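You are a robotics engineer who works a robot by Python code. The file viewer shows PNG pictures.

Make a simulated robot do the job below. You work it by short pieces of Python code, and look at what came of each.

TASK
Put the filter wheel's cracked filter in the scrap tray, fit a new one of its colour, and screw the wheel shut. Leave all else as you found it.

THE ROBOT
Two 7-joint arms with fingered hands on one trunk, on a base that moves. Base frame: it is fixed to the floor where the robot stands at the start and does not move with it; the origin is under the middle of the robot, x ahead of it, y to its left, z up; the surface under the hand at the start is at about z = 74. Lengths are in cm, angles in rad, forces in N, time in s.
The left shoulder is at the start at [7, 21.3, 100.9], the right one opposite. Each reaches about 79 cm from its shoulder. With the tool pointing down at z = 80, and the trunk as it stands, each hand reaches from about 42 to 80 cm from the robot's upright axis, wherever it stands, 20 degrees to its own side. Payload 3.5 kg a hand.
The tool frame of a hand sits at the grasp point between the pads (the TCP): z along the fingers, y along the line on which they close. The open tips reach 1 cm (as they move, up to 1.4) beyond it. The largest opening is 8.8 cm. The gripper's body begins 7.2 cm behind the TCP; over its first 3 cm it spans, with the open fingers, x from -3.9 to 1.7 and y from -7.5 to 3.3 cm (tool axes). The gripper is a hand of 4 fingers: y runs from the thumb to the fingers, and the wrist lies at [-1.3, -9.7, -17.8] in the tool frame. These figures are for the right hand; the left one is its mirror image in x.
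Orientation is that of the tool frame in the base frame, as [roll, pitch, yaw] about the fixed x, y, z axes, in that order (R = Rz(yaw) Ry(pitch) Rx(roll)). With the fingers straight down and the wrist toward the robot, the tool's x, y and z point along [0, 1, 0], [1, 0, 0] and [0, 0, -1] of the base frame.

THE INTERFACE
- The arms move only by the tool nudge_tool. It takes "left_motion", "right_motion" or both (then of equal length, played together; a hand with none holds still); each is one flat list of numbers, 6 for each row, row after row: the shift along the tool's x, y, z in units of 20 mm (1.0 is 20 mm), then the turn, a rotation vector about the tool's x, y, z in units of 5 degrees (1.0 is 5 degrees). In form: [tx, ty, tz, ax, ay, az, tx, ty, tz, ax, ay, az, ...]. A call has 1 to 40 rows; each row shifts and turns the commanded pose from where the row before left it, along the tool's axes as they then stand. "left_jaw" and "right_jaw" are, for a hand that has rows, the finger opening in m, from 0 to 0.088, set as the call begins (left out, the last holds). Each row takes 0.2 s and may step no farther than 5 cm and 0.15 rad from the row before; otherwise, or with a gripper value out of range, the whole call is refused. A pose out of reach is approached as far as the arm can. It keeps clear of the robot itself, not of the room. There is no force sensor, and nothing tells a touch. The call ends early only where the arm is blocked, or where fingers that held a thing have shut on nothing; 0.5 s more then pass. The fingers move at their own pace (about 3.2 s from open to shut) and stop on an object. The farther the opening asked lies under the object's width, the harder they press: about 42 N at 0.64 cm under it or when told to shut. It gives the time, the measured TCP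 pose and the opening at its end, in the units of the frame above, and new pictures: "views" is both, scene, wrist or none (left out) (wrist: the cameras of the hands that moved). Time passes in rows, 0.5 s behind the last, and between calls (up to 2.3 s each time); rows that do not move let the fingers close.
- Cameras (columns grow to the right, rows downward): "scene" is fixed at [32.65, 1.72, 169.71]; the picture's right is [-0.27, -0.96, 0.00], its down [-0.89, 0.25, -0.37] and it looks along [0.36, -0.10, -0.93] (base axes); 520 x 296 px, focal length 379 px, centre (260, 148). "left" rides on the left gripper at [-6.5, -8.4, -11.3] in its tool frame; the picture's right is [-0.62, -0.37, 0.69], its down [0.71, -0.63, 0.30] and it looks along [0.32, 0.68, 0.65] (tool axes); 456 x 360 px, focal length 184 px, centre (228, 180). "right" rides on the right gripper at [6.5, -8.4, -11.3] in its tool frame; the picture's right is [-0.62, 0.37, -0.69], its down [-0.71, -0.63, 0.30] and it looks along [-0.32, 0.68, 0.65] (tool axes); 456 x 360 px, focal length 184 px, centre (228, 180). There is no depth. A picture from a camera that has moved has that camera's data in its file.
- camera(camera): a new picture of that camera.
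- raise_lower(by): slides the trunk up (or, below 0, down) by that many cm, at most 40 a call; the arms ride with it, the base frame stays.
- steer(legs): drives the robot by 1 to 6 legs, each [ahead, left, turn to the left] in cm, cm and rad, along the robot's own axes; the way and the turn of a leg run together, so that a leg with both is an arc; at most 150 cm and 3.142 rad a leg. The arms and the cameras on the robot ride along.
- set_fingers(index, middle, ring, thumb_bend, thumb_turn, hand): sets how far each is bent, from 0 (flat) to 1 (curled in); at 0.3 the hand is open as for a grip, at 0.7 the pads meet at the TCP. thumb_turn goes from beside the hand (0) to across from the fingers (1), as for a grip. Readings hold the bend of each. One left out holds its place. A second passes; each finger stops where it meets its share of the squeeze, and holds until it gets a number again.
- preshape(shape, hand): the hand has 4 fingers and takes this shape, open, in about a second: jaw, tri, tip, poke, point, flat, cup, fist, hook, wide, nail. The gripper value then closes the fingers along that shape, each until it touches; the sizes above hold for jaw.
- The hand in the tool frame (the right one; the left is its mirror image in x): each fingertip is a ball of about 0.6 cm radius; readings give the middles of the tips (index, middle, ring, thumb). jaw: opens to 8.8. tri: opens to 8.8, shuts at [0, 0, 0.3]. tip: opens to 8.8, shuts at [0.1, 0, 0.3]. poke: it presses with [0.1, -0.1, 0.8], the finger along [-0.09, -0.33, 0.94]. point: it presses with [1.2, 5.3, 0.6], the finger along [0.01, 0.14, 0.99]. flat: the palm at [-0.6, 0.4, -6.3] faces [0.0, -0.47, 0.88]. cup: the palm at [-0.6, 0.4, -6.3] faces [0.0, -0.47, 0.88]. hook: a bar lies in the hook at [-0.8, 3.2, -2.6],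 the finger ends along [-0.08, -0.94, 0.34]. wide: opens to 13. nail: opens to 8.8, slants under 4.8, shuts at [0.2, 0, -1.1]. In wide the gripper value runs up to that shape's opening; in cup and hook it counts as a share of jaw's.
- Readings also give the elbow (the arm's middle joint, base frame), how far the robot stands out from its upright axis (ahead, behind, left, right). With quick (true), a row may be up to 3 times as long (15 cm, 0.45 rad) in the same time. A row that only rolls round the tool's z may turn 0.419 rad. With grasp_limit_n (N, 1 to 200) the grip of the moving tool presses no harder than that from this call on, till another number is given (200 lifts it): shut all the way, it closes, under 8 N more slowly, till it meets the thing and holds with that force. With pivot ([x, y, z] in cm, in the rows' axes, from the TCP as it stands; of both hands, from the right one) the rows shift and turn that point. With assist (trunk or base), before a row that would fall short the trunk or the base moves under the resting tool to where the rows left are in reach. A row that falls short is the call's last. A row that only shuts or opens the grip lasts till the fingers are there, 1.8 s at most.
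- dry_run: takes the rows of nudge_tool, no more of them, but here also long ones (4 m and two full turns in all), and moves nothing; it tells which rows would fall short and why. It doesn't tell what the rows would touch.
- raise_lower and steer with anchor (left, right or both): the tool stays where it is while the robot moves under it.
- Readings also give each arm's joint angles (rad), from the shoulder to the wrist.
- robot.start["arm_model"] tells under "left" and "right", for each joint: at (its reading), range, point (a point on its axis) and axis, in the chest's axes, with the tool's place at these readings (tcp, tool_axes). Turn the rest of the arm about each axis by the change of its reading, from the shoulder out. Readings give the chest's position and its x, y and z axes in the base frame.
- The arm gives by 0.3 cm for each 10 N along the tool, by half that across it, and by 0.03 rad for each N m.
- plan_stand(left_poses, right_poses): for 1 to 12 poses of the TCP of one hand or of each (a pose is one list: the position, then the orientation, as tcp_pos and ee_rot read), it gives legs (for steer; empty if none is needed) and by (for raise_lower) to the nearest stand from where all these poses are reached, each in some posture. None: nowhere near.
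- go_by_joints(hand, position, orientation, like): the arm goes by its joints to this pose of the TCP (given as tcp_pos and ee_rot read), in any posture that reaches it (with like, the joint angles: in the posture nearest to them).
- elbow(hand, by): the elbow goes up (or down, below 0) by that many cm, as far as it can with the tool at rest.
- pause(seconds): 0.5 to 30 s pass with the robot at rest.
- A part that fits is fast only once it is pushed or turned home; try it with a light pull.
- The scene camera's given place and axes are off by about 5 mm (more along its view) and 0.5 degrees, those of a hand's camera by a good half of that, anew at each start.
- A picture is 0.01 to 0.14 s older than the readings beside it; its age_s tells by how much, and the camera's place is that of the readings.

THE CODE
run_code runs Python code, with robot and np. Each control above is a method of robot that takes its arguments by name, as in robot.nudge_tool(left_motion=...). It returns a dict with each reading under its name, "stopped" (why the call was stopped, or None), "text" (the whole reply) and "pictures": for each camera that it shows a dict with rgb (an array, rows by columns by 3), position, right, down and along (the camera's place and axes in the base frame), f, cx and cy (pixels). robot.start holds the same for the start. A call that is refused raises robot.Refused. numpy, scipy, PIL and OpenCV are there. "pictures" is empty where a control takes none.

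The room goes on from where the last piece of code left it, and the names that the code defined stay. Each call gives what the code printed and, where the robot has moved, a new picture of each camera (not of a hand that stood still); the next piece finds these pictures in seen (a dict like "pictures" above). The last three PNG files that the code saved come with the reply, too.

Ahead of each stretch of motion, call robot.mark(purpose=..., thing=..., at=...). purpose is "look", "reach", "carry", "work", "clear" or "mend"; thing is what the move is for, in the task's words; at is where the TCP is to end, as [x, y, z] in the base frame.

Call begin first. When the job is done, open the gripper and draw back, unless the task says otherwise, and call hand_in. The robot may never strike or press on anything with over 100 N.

Request:
begin()

```text
The code runs in /workdir/runs/start0.
t: 0.0
left_tcp_pos: [49.87, 20.24, 91.42]
left_ee_rot: [-3.138, -0.002, 1.572]
left_finger_gap: 8.75
left_shape: jaw
left_bend: [0.3, 0.3, 0.3, 0.3, 0.97]
left_fingertips: [[-0.5, 4.96, 0.27], [0.88, 4.98, 0.31], [2.28, 4.98, 0.01], [0.02, -5.02, 0.13]]
left_joint angles: [2.876, 0.024, 0.019, 2.115, 0.03, -0.113, -0.01]
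left_elbow: [17.24, 21.9, 128.46]
right_tcp_pos: [44.12, -15.42, 88.84]
right_ee_rot: [-3.141, 0.001, 1.569]
right_finger_gap: 8.78
right_shape: jaw
right_bend: [0.3, 0.3, 0.3, 0.3, 0.97]
right_fingertips: [[0.47, 4.9, 0.19], [-0.85, 5.05, 0.37], [-2.35, 5.05, -0.04], [0.01, -4.99, 0.12]]
right_joint angles: [2.92, 0.075, 0.283, 2.34, 0.264, 0.04, 0.141]
right_elbow: [16.28, -22.3, 129.16]
trunk travel left (down, up): [-57.2, 26.8]
robot x, y, heading: [0.06, -0.21, 0.002]
stands out: [56.2, 26.5, 26.9, 28.7]
chest position: [0.26, -0.03, 100.83]
chest axes: [[1.0, 0.0, -0.0024], [0.0, 1.0, -0.0001], [0.0024, 0.0001, 1.0]]
at 0 s; pictures: scene, right, left
```

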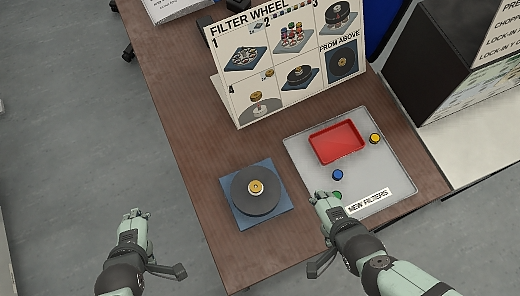

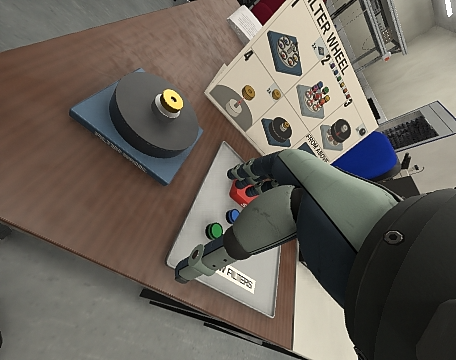

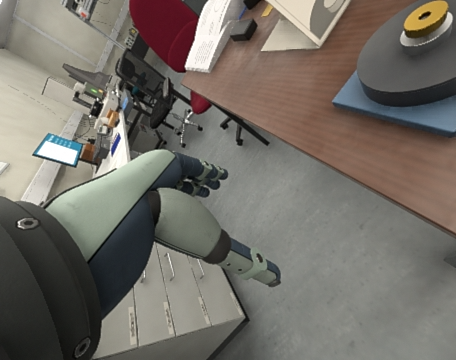

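```python
from PIL import Image
import cv2, json
print(robot.start.keys())
P=robot.start['pictures']
for k,v in P.items():
    print(k,{a:(b if a!='rgb' else b.shape) for a,b in v.items()})
def crop(p,box,s,name):
    im=Image.fromarray(np.asarray(p['rgb']).astype(np.uint8)).crop(box)
    im=im.resize((int(im.width*s),int(im.height*s)),Image.LANCZOS); im.save(name)
crop(P['scene'],(190,0,390,135),6,'a.png')
crop(P['scene'],(200,90,440,250),5,'b.png')
crop(P['right'],(190,0,390,180),6,'c.png')
print(robot.start['arm_model'])
```

```text
dict_keys(['stopped', 'text', 't', 'left_tcp_pos', 'left_ee_rot', 'left_finger_gap', 'left_shape', 'left_bend', 'left_fingertips', 'left_joint angles', 'left_elbow', 'right_tcp_pos', 'right_ee_rot', 'right_finger_gap', 'right_shape', 'right_bend', 'right_fingertips', 'right_joint angles', 'right_elbow', 'trunk travel left (down, up)', 'robot x, y, heading', 'stands out', 'chest position', 'chest axes', 'pictures', 'arm_model'])
scene {'position': array([ 32.65,   1.72, 169.71]), 'right': array([-0.2688, -0.9632,  0.    ]), 'down': array([-0.8949,  0.2498, -0.3698]), 'along': array([ 0.3562, -0.0994, -0.9291]), 'f': 378.7, 'cx': 260.0, 'cy': 148.0, 'age_s': 0.101, 'rgb': (296, 520, 3)}
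right {'position': array([ 35.94,  -8.99, 100.2 ]), 'right': array([ 0.3707, -0.619 ,  0.6924]), 'down': array([-0.6308, -0.715 , -0.3015]), 'along': array([ 0.6817, -0.325 , -0.6555]), 'f': 183.6, 'cx': 228.0, 'cy': 180.0, 'age_s': 0.072, 'rgb': (360, 456, 3)}
left {'position': array([ 41.26,  13.69, 102.72]), 'right': array([-0.3683, -0.6205, -0.6923]), 'down': array([-0.6306,  0.7139, -0.3044]), 'along': array([ 0.6831,  0.3245, -0.6543]), 'f': 183.6, 'cx': 228.0, 'cy': 180.0, 'age_s': 0.075, 'rgb': (360, 456, 3)}
{'left': {'at': [2.8756, 0.02391, 0.01885, 2.11569, 0.02985, -0.11257, -0.01082], 'range': [[-1.15192, 2.96706], [-0.40143, 2.56563], [-2.56563, 2.56563], [0.03491, 2.51327], [-1.46608, 1.46608], [-2.00713, 2.00713], [-3.00197, 3.00197]], 'point': [[6.76, 14.53, 0.03], [6.76, 21.28, 0.03], [9.06, 21.49, 8.58], [17.24, 21.93, 27.76], [34.63, 21.33, 13.74], [39.62, 21.34, 8.51], [42.95, 21.34, 4.13]], 'axis': [[0.0, -1.0, -0.0001], [-0.9654, 0.0, 0.2606], [-0.2605, -0.0239, -0.9652], [0.012, 0.9995, -0.028], [0.7232, 0.0106, 0.6905], [0.0086, -0.9999, 0.0064], [-0.6049, -0.0001, 0.7963]], 'slides': [False, False, False, False, False, False, False], 'tcp': [49.38, 20.08, -9.23], 'tool_axes': [[0.0, 1.0, 0.0001], [1.0, 0.0, 0.0039], [0.0039, 0.0001, -1.0]]}, 'right': {'at': [2.91941, 0.07522, 0.28362, 2.34118, 0.26372, 0.03944, 0.14085], 'range': [[-1.15192, 2.96706], [-0.40143, 2.56563], [-2.56563, 2.56563], [0.03491, 2.51327], [-1.46608, 1.46608], [-2.00713, 2.00713], [-3.00197, 3.00197]], 'point': [[6.76, -14.55, 0.03], [6.76, -21.3, 0.03], [8.68, -21.97, 8.65], [15.89, -22.71, 28.2], [29.86, -16.71, 11.82], [34.01, -16.75, 5.9], [37.33, -16.75, 1.52]], 'axis': [[0.0, -1.0, -0.0001], [0.9759, 0.0, -0.218], [0.2174, -0.0753, 0.9732], [-0.2573, 0.9573, 0.1316],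 [-0.8117, -0.1402, -0.567], [0.1117, -0.9901, 0.0849], [0.6048, -0.0001, -0.7963]], 'slides': [False, False, False, False, False, False, False], 'tcp': [43.76, -15.49, -11.85], 'tool_axes': [[0.0, 1.0, 0.0], [1.0, 0.0, 0.0038], [0.0038, 0.0, -1.0]]}}
at 0 s; pictures: a.png, b.png, c.png
```

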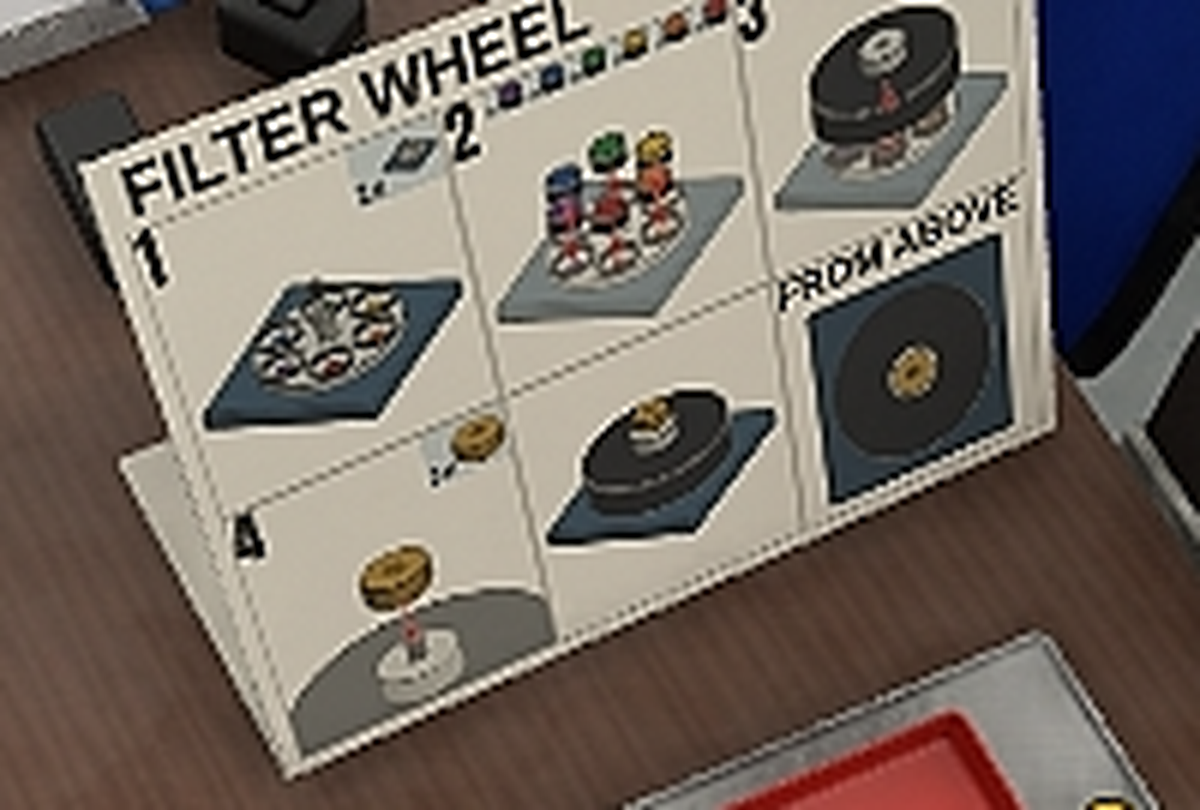

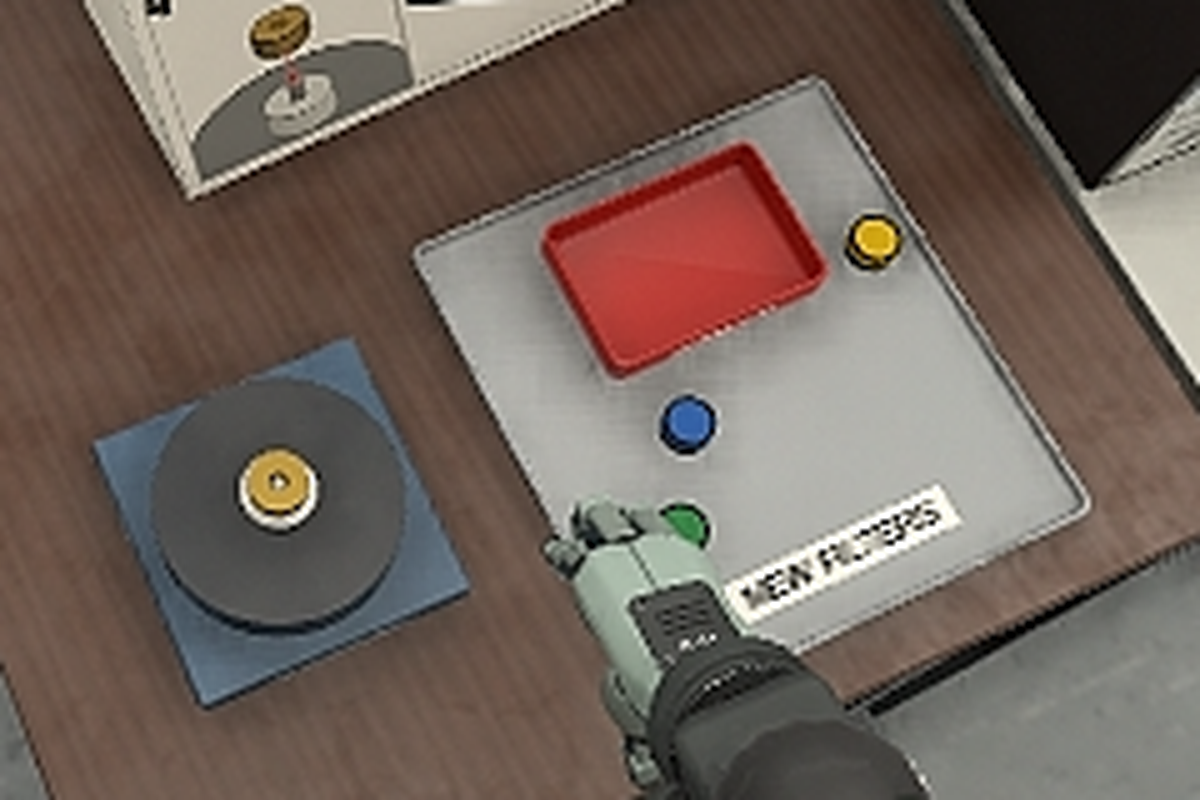

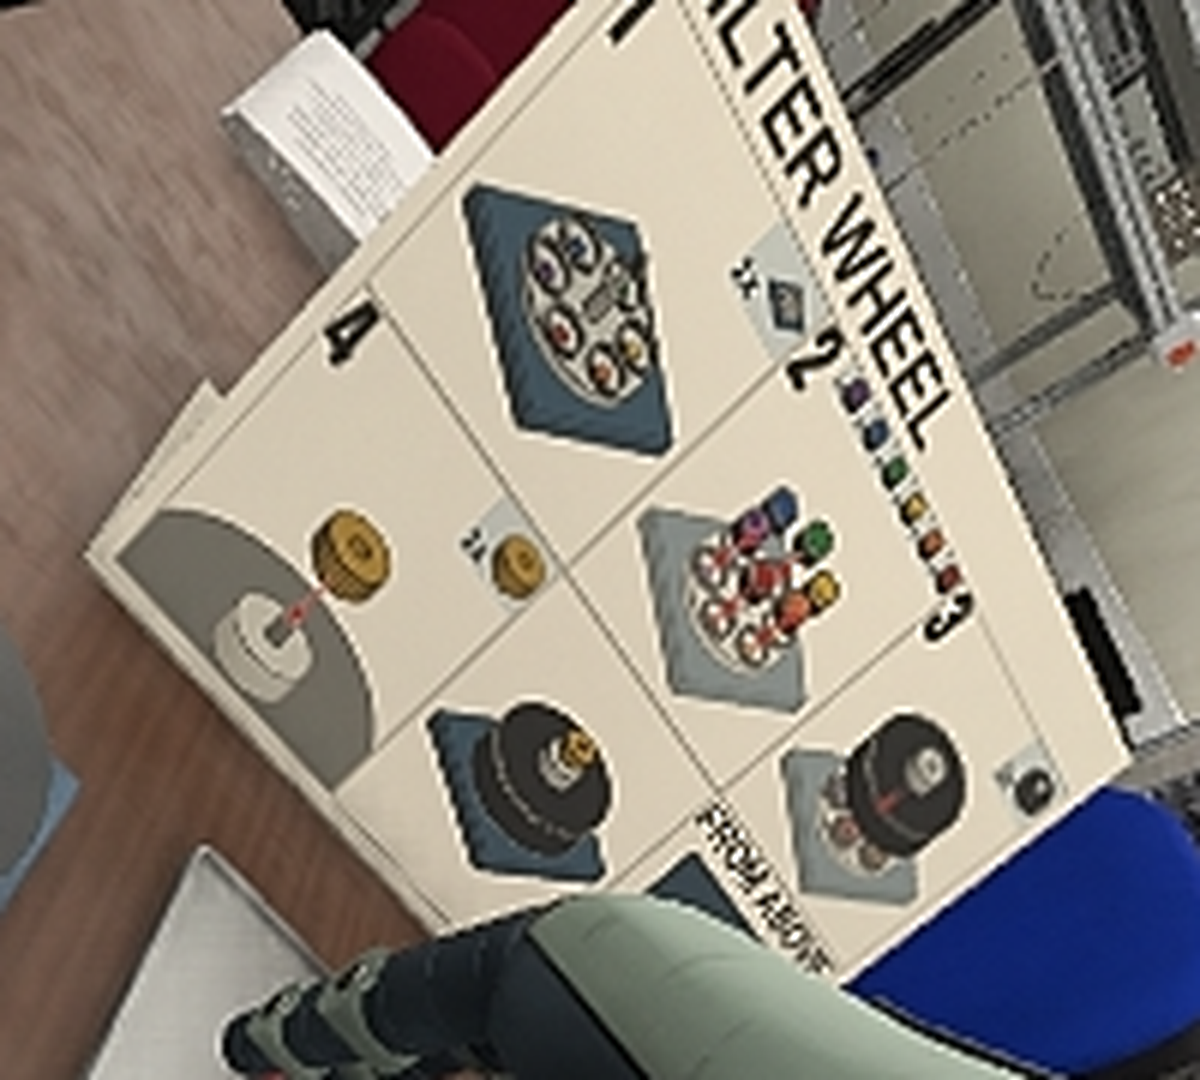

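```python
crop(P['scene'],(215,150,305,235),12,'a.png')
crop(P['right'],(60,55,220,195),7,'b.png')
crop(P['left'],(320,0,456,140),8,'c.png')
```

```text
at 0 s; pictures: a.png, b.png, c.png
```

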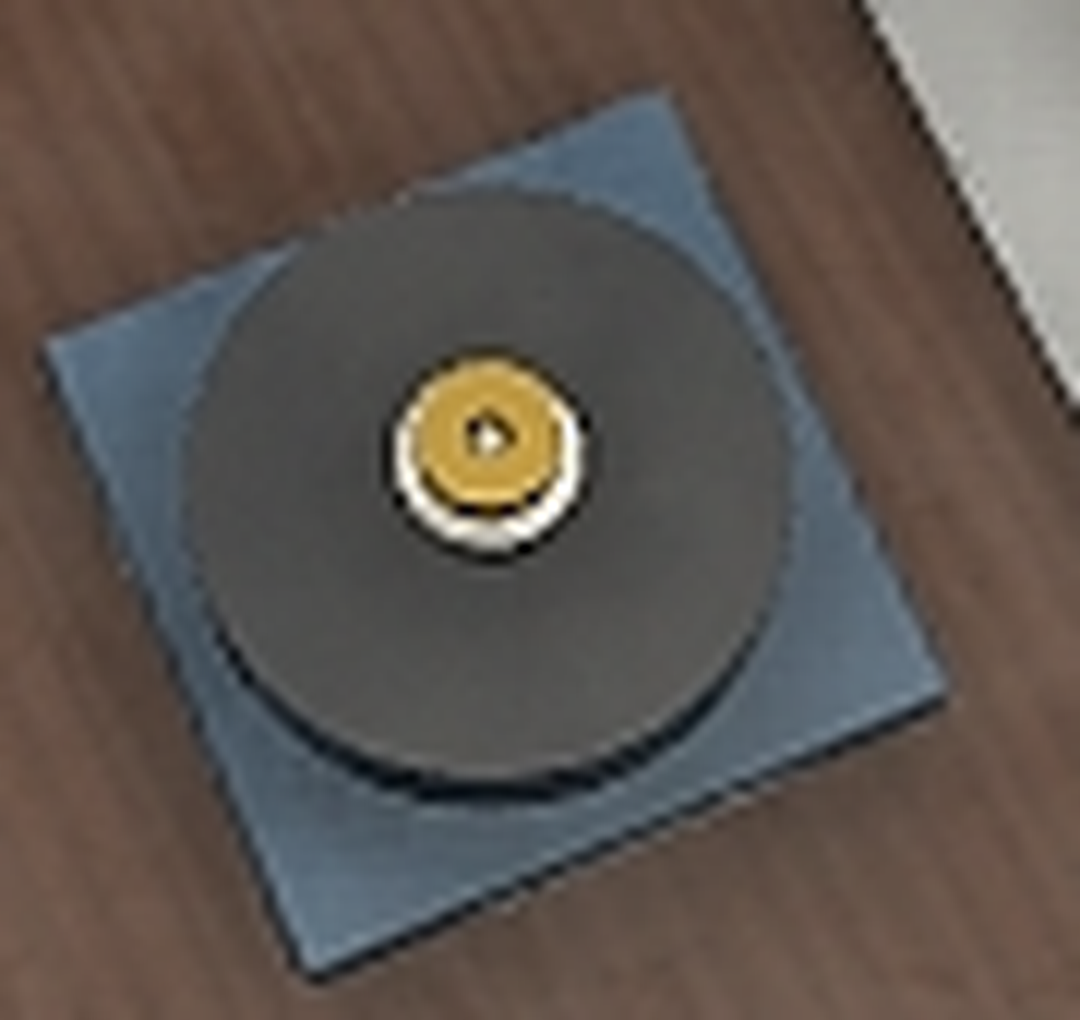

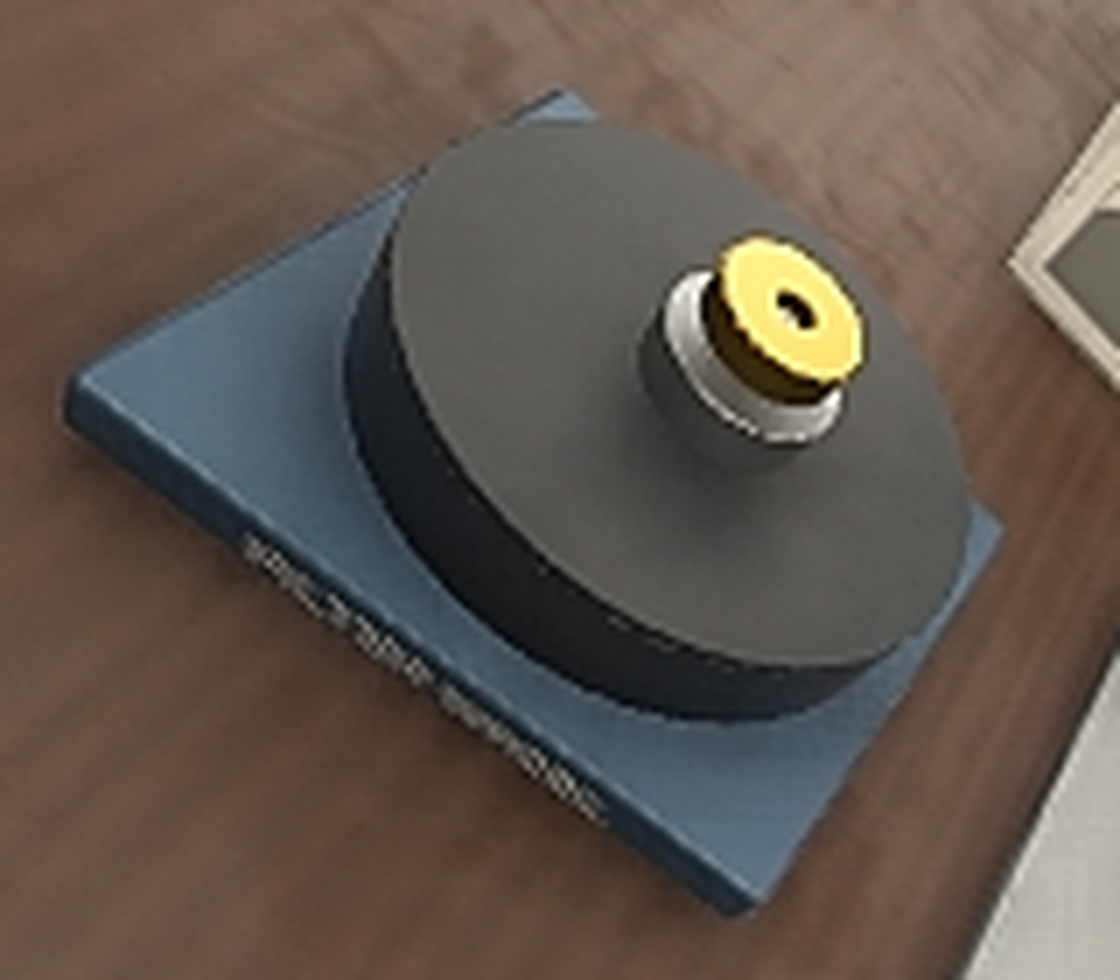

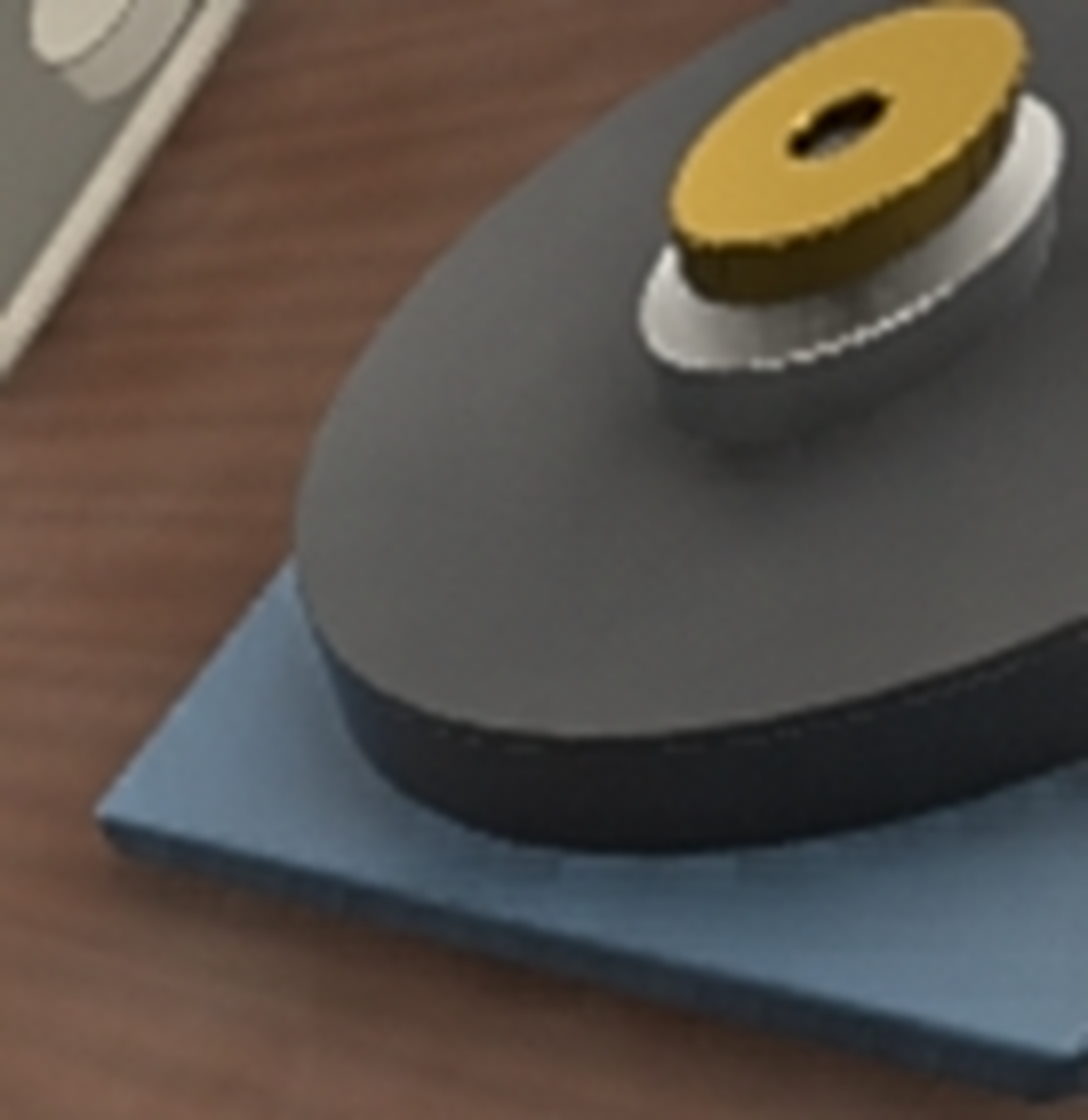

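```python
from scipy.spatial.transform import Rotation as Rot
from scipy.optimize import least_squares
def ray(p,u,v):
    d=np.array(p['along'])+(u-p['cx'])/p['f']*np.array(p['right'])+(v-p['cy'])/p['f']*np.array(p['down'])
    return np.array(p['position'],float),d/np.linalg.norm(d)
def onz(p,u,v,z):
    o,d=ray(p,u,v); return o+d*(z-o[2])/d[2]
def proj(p,X):
    X=np.atleast_2d(X)-np.array(p['position'])
    z=X@np.array(p['along'])
    return np.stack([p['cx']+p['f']*(X@np.array(p['right']))/z,p['cy']+p['f']*(X@np.array(p['down']))/z],-1)
def tri(obs):
    A=np.zeros((3,3));b=np.zeros(3)
    for p,u,v in obs:
        o,d=ray(p,u,v);M=np.eye(3)-np.outer(d,d);A+=M;b+=M@o
    X=np.linalg.solve(A,b)
    res=[]
    for p,u,v in obs:
        o,d=ray(p,u,v);res.append(round(float(np.linalg.norm(np.cross(X-o,d))),2))
    return X.round(2),res
S=lambda X,Y:(P['scene'],215+X/12,150+Y/12)
Rr=lambda X,Y:(P['right'],60+X/7,55+Y/7)
L=lambda X,Y:(P['left'],320+X/8,Y/8)
print('nut top',tri([S(488,432),Rr(794,311),L(838,125)]),tri([Rr(794,311),L(838,125)]))
print('plate far-left',tri([S(45,345),Rr(565,90),L(98,815)]),tri([Rr(565,90),L(98,815)]))
print('plate near-left',tri([S(312,968),Rr(80,378),L(1075,1058)]),tri([Rr(80,378),L(1075,1058)]))
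print('plate near-right',tri([S(947,690),Rr(760,900)]))
print('plate far-right',tri([S(663,88),Rr(1003,527)]))
print('plate far-left bot',onz(*L(120,852),74), 'near-left bot',onz(*Rr(66,420),74),onz(*Rr(735,917),74))
for n,s_,r_ in [('blue',(337.7,174.4),(235,215)),('green',(336.5,195),(215.5,230))]:
    print(n,tri([(P['scene'],*s_),(P['right'],*r_)]))
print('yellow',onz(P['scene'],375,137.5,76))
for u,v in [(543,240),(745,140),(827,272),(620,378)]: print('red',onz(P['scene'],200+u/5,90+v/5,76.5).round(1))
for u,v in [(413,250),(815,75),(1090,510),(800,655)]: print('tray',onz(P['scene'],200+u/5,90+v/5,74.5).round(1))
for u,v in [(228,294),(453,190),(115,0),(238,129),(366,71),(210,77)]: print('table',onz(P['scene'],u,v,74).round(1))
```

```text
nut top (array([57.14, -4.38, 81.9 ]), [0.35, 0.29, 0.11]) (array([57.24, -4.62, 81.79]), [0.08, 0.08])
plate far-left (array([63.52,  3.89, 75.27]), [0.38, 0.28, 0.13]) (array([63.65,  3.69, 75.18]), [0.09, 0.09])
plate near-left (array([49.  ,  1.75, 75.42]), [0.3, 0.38, 0.23]) (array([49.05,  1.58, 75.36]), [0.27, 0.27])
plate near-right (array([ 50.79, -12.44,  76.24]), [0.29, 0.29])
plate far-right (array([ 65.46, -10.51,  75.61]), [0.26, 0.26])
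plate far-left bot [63.38231932  3.78078972 74.        ] near-left bot [49.3020798   1.58231427 74.        ] [ 51.43134976 -12.93517191  74.        ]
blue (array([ 55.9 , -25.68,  76.45]), [0.1, 0.1])
green (array([ 50.93, -23.63,  76.02]), [0.1, 0.1])
yellow [ 63.18331774 -38.95441789  76.        ]
red [ 67.7 -21.6  76.5]
red [ 70.3 -34.1  76.5]
red [ 61.8 -35.5  76.5]
red [ 59.2 -23.   76.5]
tray [ 69.8 -15.   74.5]
tray [ 73.9 -40.1  74.5]
tray [ 46.4 -44.5  74.5]
tray [ 43.4 -27.4  74.5]
table [35.7  8.7 74. ]
table [ 44.5 -53.8  74. ]
table [131.3  22.7  74. ]
table [76.5 -4.2 74. ]
table [ 84.5 -45.3  74. ]
table [94.9 -0.4 74. ]
at 0 s; pictures: none, as the robot has not moved
```

```python
from PIL import ImageDraw
def circ(c,r,z,n=72):
    a=np.linspace(0,2*np.pi,n+1); return np.stack([c[0]+r*np.cos(a),c[1]+r*np.sin(a),np.full_like(a,z)],-1)
def over(p,box,s,name,curves=(),pts=()):
    im=Image.fromarray(np.asarray(p['rgb']).astype(np.uint8)).crop(box)
    im=im.resize((int(im.width*s),int(im.height*s)),Image.LANCZOS); d=ImageDraw.Draw(im)
    cols=['red','cyan','lime','magenta','orange','white','yellow','blue']
    for i,c in enumerate(curves):
        q=(proj(p,c)-np.array(box[:2]))*s
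        d.line([tuple(x) for x in q],fill=cols[i%8],width=1)
    for i,c in enumerate(pts):
        q=((proj(p,c)-np.array(box[:2]))*s)[0]
        d.line([(q[0]-7,q[1]),(q[0]+7,q[1])],fill=cols[i%8]);d.line([(q[0],q[1]-7),(q[0],q[1]+7)],fill=cols[i%8])
    im.save(name)
def fitcirc(obs,x0,fixz=None,fixc=None,fixr=None):
    def un(x):
        x=np.array(x,float)
        if fixz is not None:x[2]=fixz
        if fixc is not None:x[:2]=fixc
        if fixr is not None:x[3]=fixr
        return x
    def f(x):
        x=un(x)
        return [np.linalg.norm(onz(p,u,v,x[2])[:2]-x[:2])-x[3] for p,u,v in obs]
    r=least_squares(f,x0); return un(r.x).round(2),np.abs(r.fun).max().round(2)
nutR=[Rr(*q) for q in [(720,270),(735,243),(765,238),(815,262),(852,305),(863,345),(850,375),(820,381),(775,362),(735,318)]]
nutL=[L(*q) for q in [(672,205),(700,140),(760,80),(850,25),(950,3),(1010,15),(1027,55),(1000,105),(930,170),(830,228),(740,248),(690,240)]]
print('nut',fitcirc(nutR+nutL,[57,-4.6,81.8,1.5]))
covR=[Rr(*q) for q in [(392,270),(410,195),(470,138),(560,120),(660,145),(900,345),(960,460),(972,540),(930,622),(850,662),(760,665),(620,618),(500,520),(420,390)]]
covL=[L(*q) for q in [(297,545),(320,430),(420,285),(560,150),(770,5),(320,640),(400,700),(580,738),(800,712),(1080,620)]]
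print('cover',fitcirc(covR+covL,[57,-4.6,78,6]))
hubR=[Rr(*q) for q in [(665,310),(680,278),(705,270),(675,355),(715,410),(770,441),(815,437),(843,405)]]
hubL=[L(*q) for q in [(640,315),(660,260),(660,355),(720,370),(800,358),(900,320),(990,255),(1050,185),(1062,140),(1035,95)]]
print('hub',fitcirc(hubR+hubL,[57,-4.6,80,1.8]))
```

```text
nut (array([57.25, -4.57, 81.8 ,  1.55]), np.float64(0.18))
cover (array([57.44, -4.63, 78.55,  6.3 ]), np.float64(0.25))
hub (array([57.27, -4.62, 80.18,  1.94]), np.float64(0.18))
at 0 s; pictures: none, as the robot has not moved
```

```python
C=np.array([57.27,-4.6])
cur=[circ(C,1.5,81.8),circ(C,1.5,80.8),circ(C,1.9,80.2),circ(C,1.9,78.5),circ(C,6.25,78.5),circ(C,6.25,76),circ(C,6.25,75.2)]
over(P['right'],(100,55,220,175),9,'a.png',cur)
over(P['left'],(320,0,456,140),8,'b.png',cur)
crop(P['right'],(170,130,300,320),6,'c.png')
```

```text
at 0 s; pictures: a.png, b.png, c.png
```

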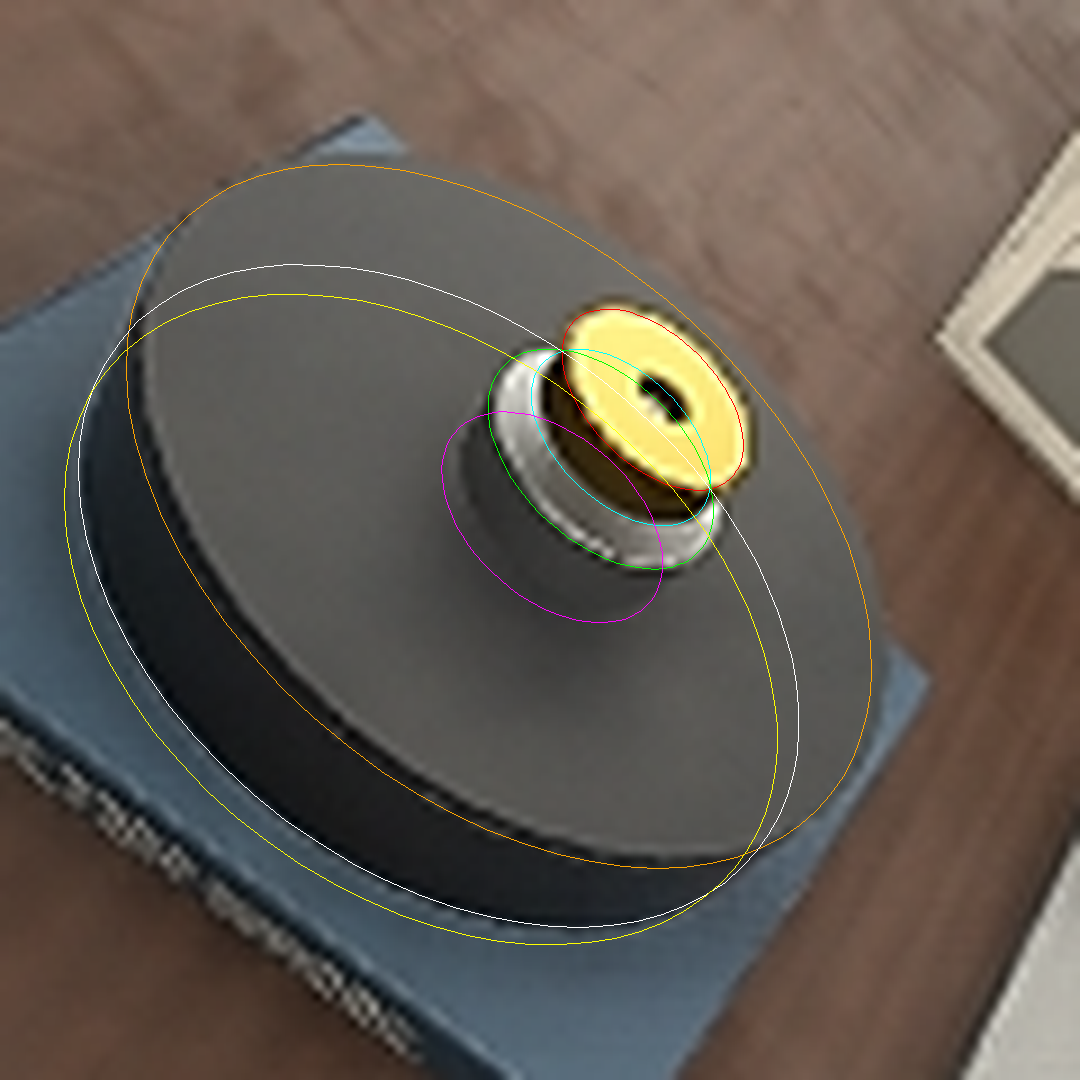

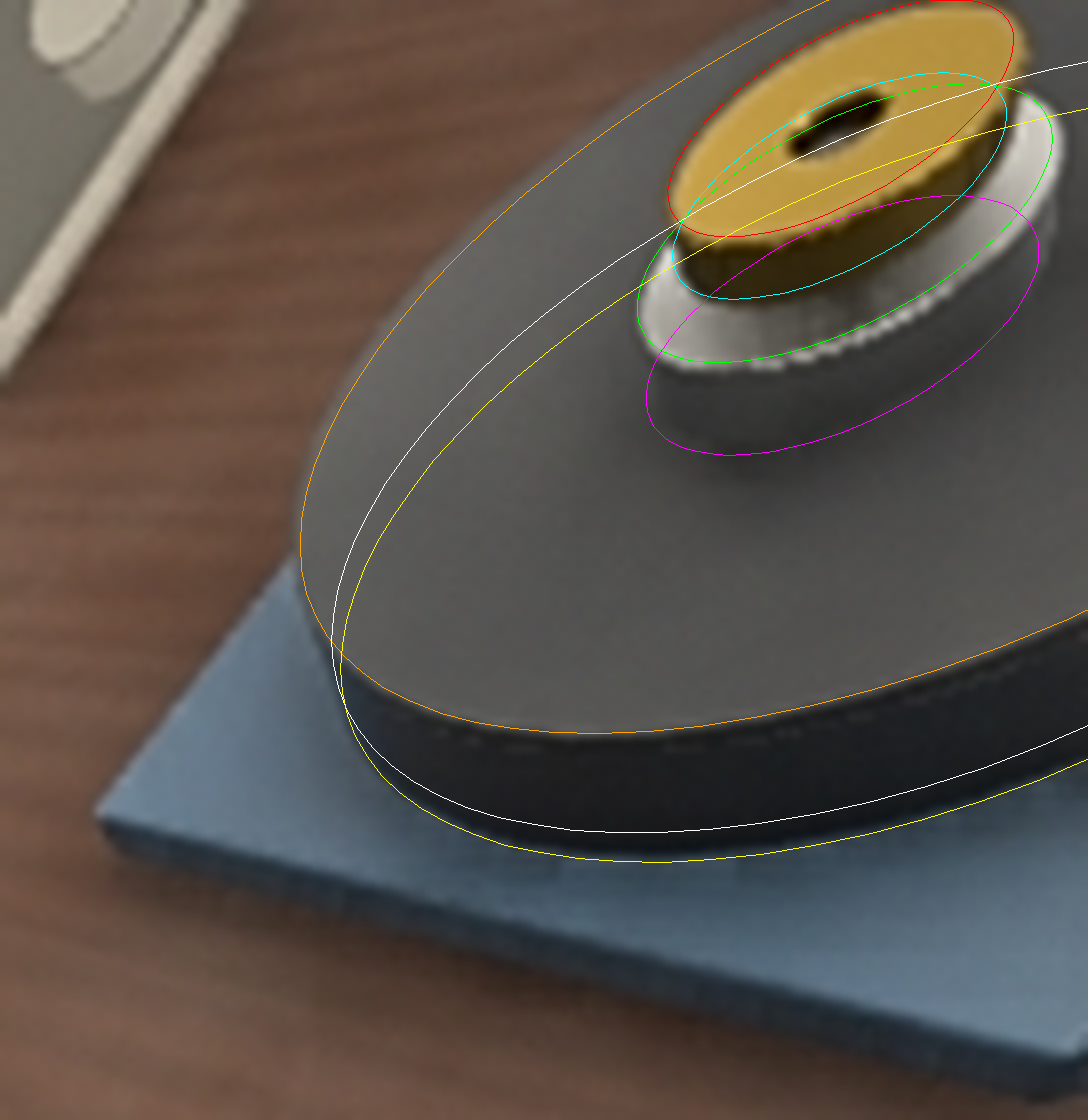

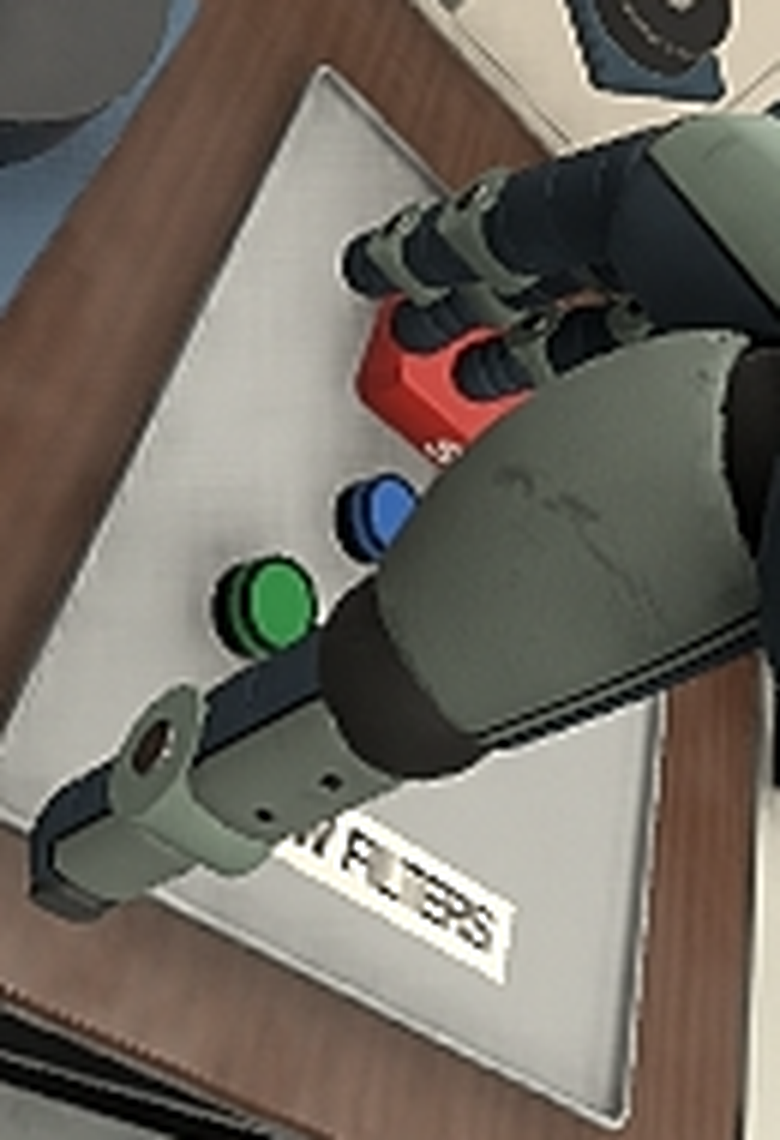

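```python
R0=np.array([[0,1,0],[1,0,0],[0,0,-1.]]).T
def RY(deg): return Rot.from_euler('z',deg,degrees=True).as_matrix()@R0
def meas(r,h): return np.array(r[h+'_tcp_pos'],float),Rot.from_euler('xyz',r[h+'_ee_rot']).as_matrix()
cmd={h:meas(robot.start,h) for h in('left','right')}
last=robot.start
def mkrows(start,wps,step=3.0,astep=8.0):
    """wps: list of (pos,R[,step[,astep]])"""
    p,R=start; rows=[]
    for w in wps:
        p1=np.array(w[0],float);R1=w[1]
        st=w[2] if len(w)>2 else step; as_=w[3] if len(w)>3 else astep
        rv=Rot.from_matrix(R.T@R1).as_rotvec()
        n=max(1,int(np.ceil(np.linalg.norm(p1-p)/st-1e-6)),int(np.ceil(np.degrees(np.linalg.norm(rv))/as_-1e-6)))
        dp=(p1-p)/n; dR=Rot.from_rotvec(rv/n).as_matrix()
        for i in range(n):
            rows.append(list(R.T@dp/2.0)+list(np.degrees(rv/n)/5)); R=R@dR; p=p+dp
    return rows,(p,R)
flat=lambda rows:[float(round(x,6)) for r in rows for x in r]
def dry(h,wps,**k):
    rows,_=mkrows(cmd[h],wps,**k); return robot.dry_run(**{h+'_motion':flat(rows)}),len(rows)
N=np.array([57.27,-4.6,82.0])
for h in('left','right'):
  for sg in(1,-1):
    wps=[(N,RY(0),50,90)]+[(N,RY(sg*15*i),50,90) for i in range(1,17)]
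    r,n=dry(h,wps); print(h,sg,n,r['text'][:900]);print()
```

```text
left 1 17 left hand would fall short: row 4, 5, 6, 7, 8, 9, 10, 11, 12, 13, 14, 15, 16, 17 (row 4: the arm would meet the robot's body; short by 0.0 cm and 0.279 rad; another posture of the arm reaches the last pose; with assist the robot looks for a place from which the rows are in reach)
left fingertips at the last pose, as now bent (base frame): [[54.2, -8.8, 81.9], [55.4, -9.6, 81.8], [56.6, -10.3, 82.1], [59.6, -0.5, 82.0]]

left -1 17 left hand would fall short: row 10, 11, 12, 13, 14, 15, 16, 17 (row 10: the arm is stretched; short by 0.1 cm and 0.227 rad; no clear posture reaches the last pose from here; it does with the base 14.1 cm ahead and -14.1 to the left; with assist the robot looks for a place from which the rows are in reach)
left fingertips at the last pose, as now bent (base frame): [[55.1, -0.3, 81.9], [53.8, -0.9, 81.8], [52.6, -1.6, 82.1], [59.6, -9.1, 82.0]]

right 1 17 right hand would fall short: row 11, 12, 13, 14, 15, 16, 17 (row 11: the arm is stretched; short by 0.3 cm and 0.209 rad; no clear posture reaches the last pose from here; it does with the base 10.0 cm ahead and 0.0 to the left and the trunk moved by 15.0; it does with the tool turned by [0.454, -0.262, 0.0] rad about the base axes; with assist the robot looks for a place from which the rows are in reach)
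right fingertips at the last pose, as now bent (base frame): [[55.2, -9.1, 81.9], [54.0, -8.5, 81.8], [52.7, -7.8, 82.1], [59.7, -0.3, 82.0]]

right -1 17 right hand would fall short: row 5, 6, 7, 8, 9, 10, 11, 12, 13, 14, 15, 16, 17 (row 5: the arm would meet the robot's body; short by 0.0 cm and 0.052 rad; another posture of the arm reaches the last pose; with assist the robot looks for a place from which the rows are in reach)
right fingertips at the last pose, as now bent (base frame): [[54.3, -0.6, 81.9], [55.5, 0.1, 81.8], [56.7, 0.8, 82.1], [59.7, -9.0, 82.0]]
at 0 s; pictures: scene
```

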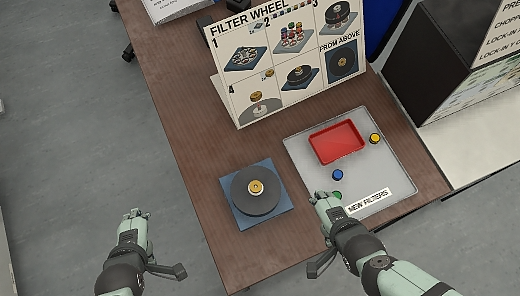

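```python
HIST=[]
def show(r,hs=('left','right')):
    print('t',r['t'],'stopped',r['stopped'])
    for h in hs:
        p,R=meas(r,h); e=Rot.from_matrix(R@cmd[h][1].T).as_rotvec()
        print(h,'pos',p,'cmd',np.round(cmd[h][0],2),'psi',round(np.degrees(np.arctan2(R[1,1],R[0,1])),1),'rot err deg',np.degrees(e).round(2),'gap',r[h+'_finger_gap'],'\n   tips',r[h+'_fingertips'],'bend',r[h+'_bend'],'\n   q',r[h+'_joint angles'],'elbow',r[h+'_elbow'])
    print('chest',r['chest position'])
def go(h,wps,jaw=None,step=3.0,astep=8.0,pad=0,pre=0,quiet=False,views='both',**k):
    global last
    rows,end=mkrows(cmd[h],wps,step,astep)
    rows=[[0]*6]*pre+rows+[[0]*6]*pad
    a={h+'_motion':flat(rows)}
    if jaw is not None:a[h+'_jaw']=jaw/100
    r=robot.nudge_tool(views=views,**a,**k)
    cmd[h]=end; last=r; HIST.append(r)
    if r['stopped']: print('STOPPED',r['text'])
    if not quiet: show(r,(h,))
    return r
wps=[([54.5,6,88.5],RY(-60)),([57.27,-4.6,85.0],RY(-120))]
print(dry('left',wps+[([57.27,-4.6,82.0],RY(-120))])[0]['text'])
robot.mark(purpose='reach',thing='filter wheel nut',at=[57.27,-4.6,82.0])
r=robot.preshape(shape='tri',hand='left'); show(r,('left',))
r=go('left',wps,jaw=4.6)
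A1=dict(r['pictures']); A1['right']=robot.camera(camera='right')['pictures']['right']
```

```text
every row is in reach
left fingertips at the last pose, as now bent (base frame): [[54.3, -8.8, 81.9], [55.4, -9.5, 81.8], [56.6, -10.2, 82.1], [59.7, -0.4, 82.0]]
t 0.9 stopped None
left pos [49.88 20.27 91.46] cmd [49.87 20.24 91.42] psi 0.1 rot err deg [0. 0. 0.] gap 8.62 
   tips [[-0.73, 4.96, 0.21], [0.76, 5.05, 0.37], [2.07, -0.74, -4.2], [0.02, -5.02, 0.13]] bend [0.31, 0.3, 0.92, 0.3, 0.97] 
   q [2.876, 0.024, 0.017, 2.114, 0.03, -0.115, -0.012] elbow [17.82, 21.96, 128.55]
chest [0.26, -0.03, 100.83]
t 5.7 stopped None
left pos [57.41 -5.18 85.22] cmd [57.27 -4.6  85.  ] psi -120.3 rot err deg [-0.17 -0.1  -0.31] gap 4.51 
   tips [[-0.68, 2.93, 0.36], [0.68, 2.88, 0.26], [2.1, -0.58, -4.52], [0.02, -3.04, 0.17]] bend [0.49, 0.49, 0.95, 0.51, 1.0] 
   q [1.747, -0.199, 0.681, 0.36, -0.117, -1.541, -1.618] elbow [35.39, 13.71, 103.84]
chest [0.4, 0.0, 100.91]
at 6 s; pictures: scene, left
```

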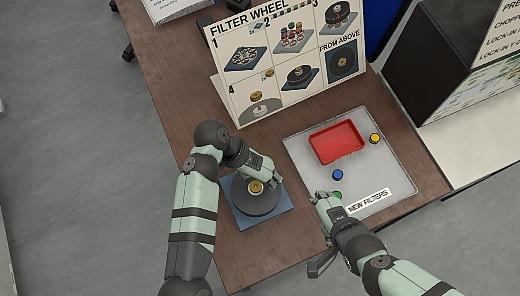

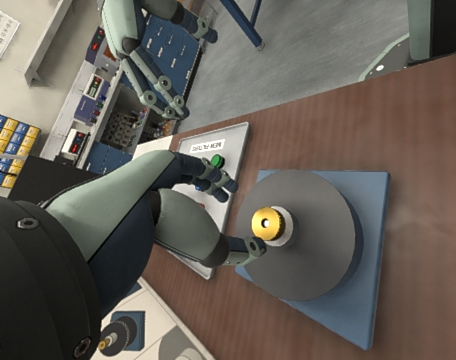

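```python
r=robot.camera(camera='left'); print(r['text']); print(r.keys())
A1['left']=r['pictures']['left']
print(HIST[-1]['pictures']['left']['position'],A1['left']['position'],A1['right']['position'])
over(A1['left'],(190,160,330,290),8,'a.png',cur)
over(A1['right'],(100,20,260,175),7,'b.png',cur)
print(HIST[-1]['text'])
```

```text
taken
dict_keys(['stopped', 'text', 'taken', 'pictures'])
[55.84  5.59 96.36] [55.84  5.59 96.36] [ 35.85  -8.99 100.04]
t: 5.7
left_tcp_pos: [57.41, -5.18, 85.22]
left_ee_rot: [3.14, -0.003, -0.529]
left_finger_gap: 4.51
left_shape: tri
left_bend: [0.49, 0.49, 0.95, 0.51, 1.0]
left_fingertips: [[-0.68, 2.93, 0.36], [0.68, 2.88, 0.26], [2.1, -0.58, -4.52], [0.02, -3.04, 0.17]]
left_joint angles: [1.747, -0.199, 0.681, 0.36, -0.117, -1.541, -1.618]
left_elbow: [35.39, 13.71, 103.84]
right_tcp_pos: [44.2, -15.51, 88.73]
right_ee_rot: [-3.141, 0.001, 1.569]
right_finger_gap: 8.79
right_shape: jaw
right_bend: [0.3, 0.3, 0.3, 0.3, 0.97]
right_fingertips: [[0.47, 4.9, 0.19], [-0.85, 5.05, 0.37], [-2.35, 5.05, -0.04], [0.01, -4.99, 0.12]]
right_joint angles: [2.923, 0.075, 0.284, 2.344, 0.264, 0.038, 0.141]
right_elbow: [16.08, -22.62, 129.14]
left joints allow a turn about the tool's z of: [0.0, -2.443]
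trunk travel left (down, up): [-57.2, 26.8]
robot x, y, heading: [0.06, -0.21, 0.002]
stands out: [68.8, 26.5, 27.5, 28.8]
chest position: [0.4, 0.0, 100.91]
chest axes: [[1.0, 0.0, -0.0032], [0.0, 1.0, 0.0007], [0.0032, -0.0007, 1.0]]
at 6 s; pictures: a.png, b.png
```

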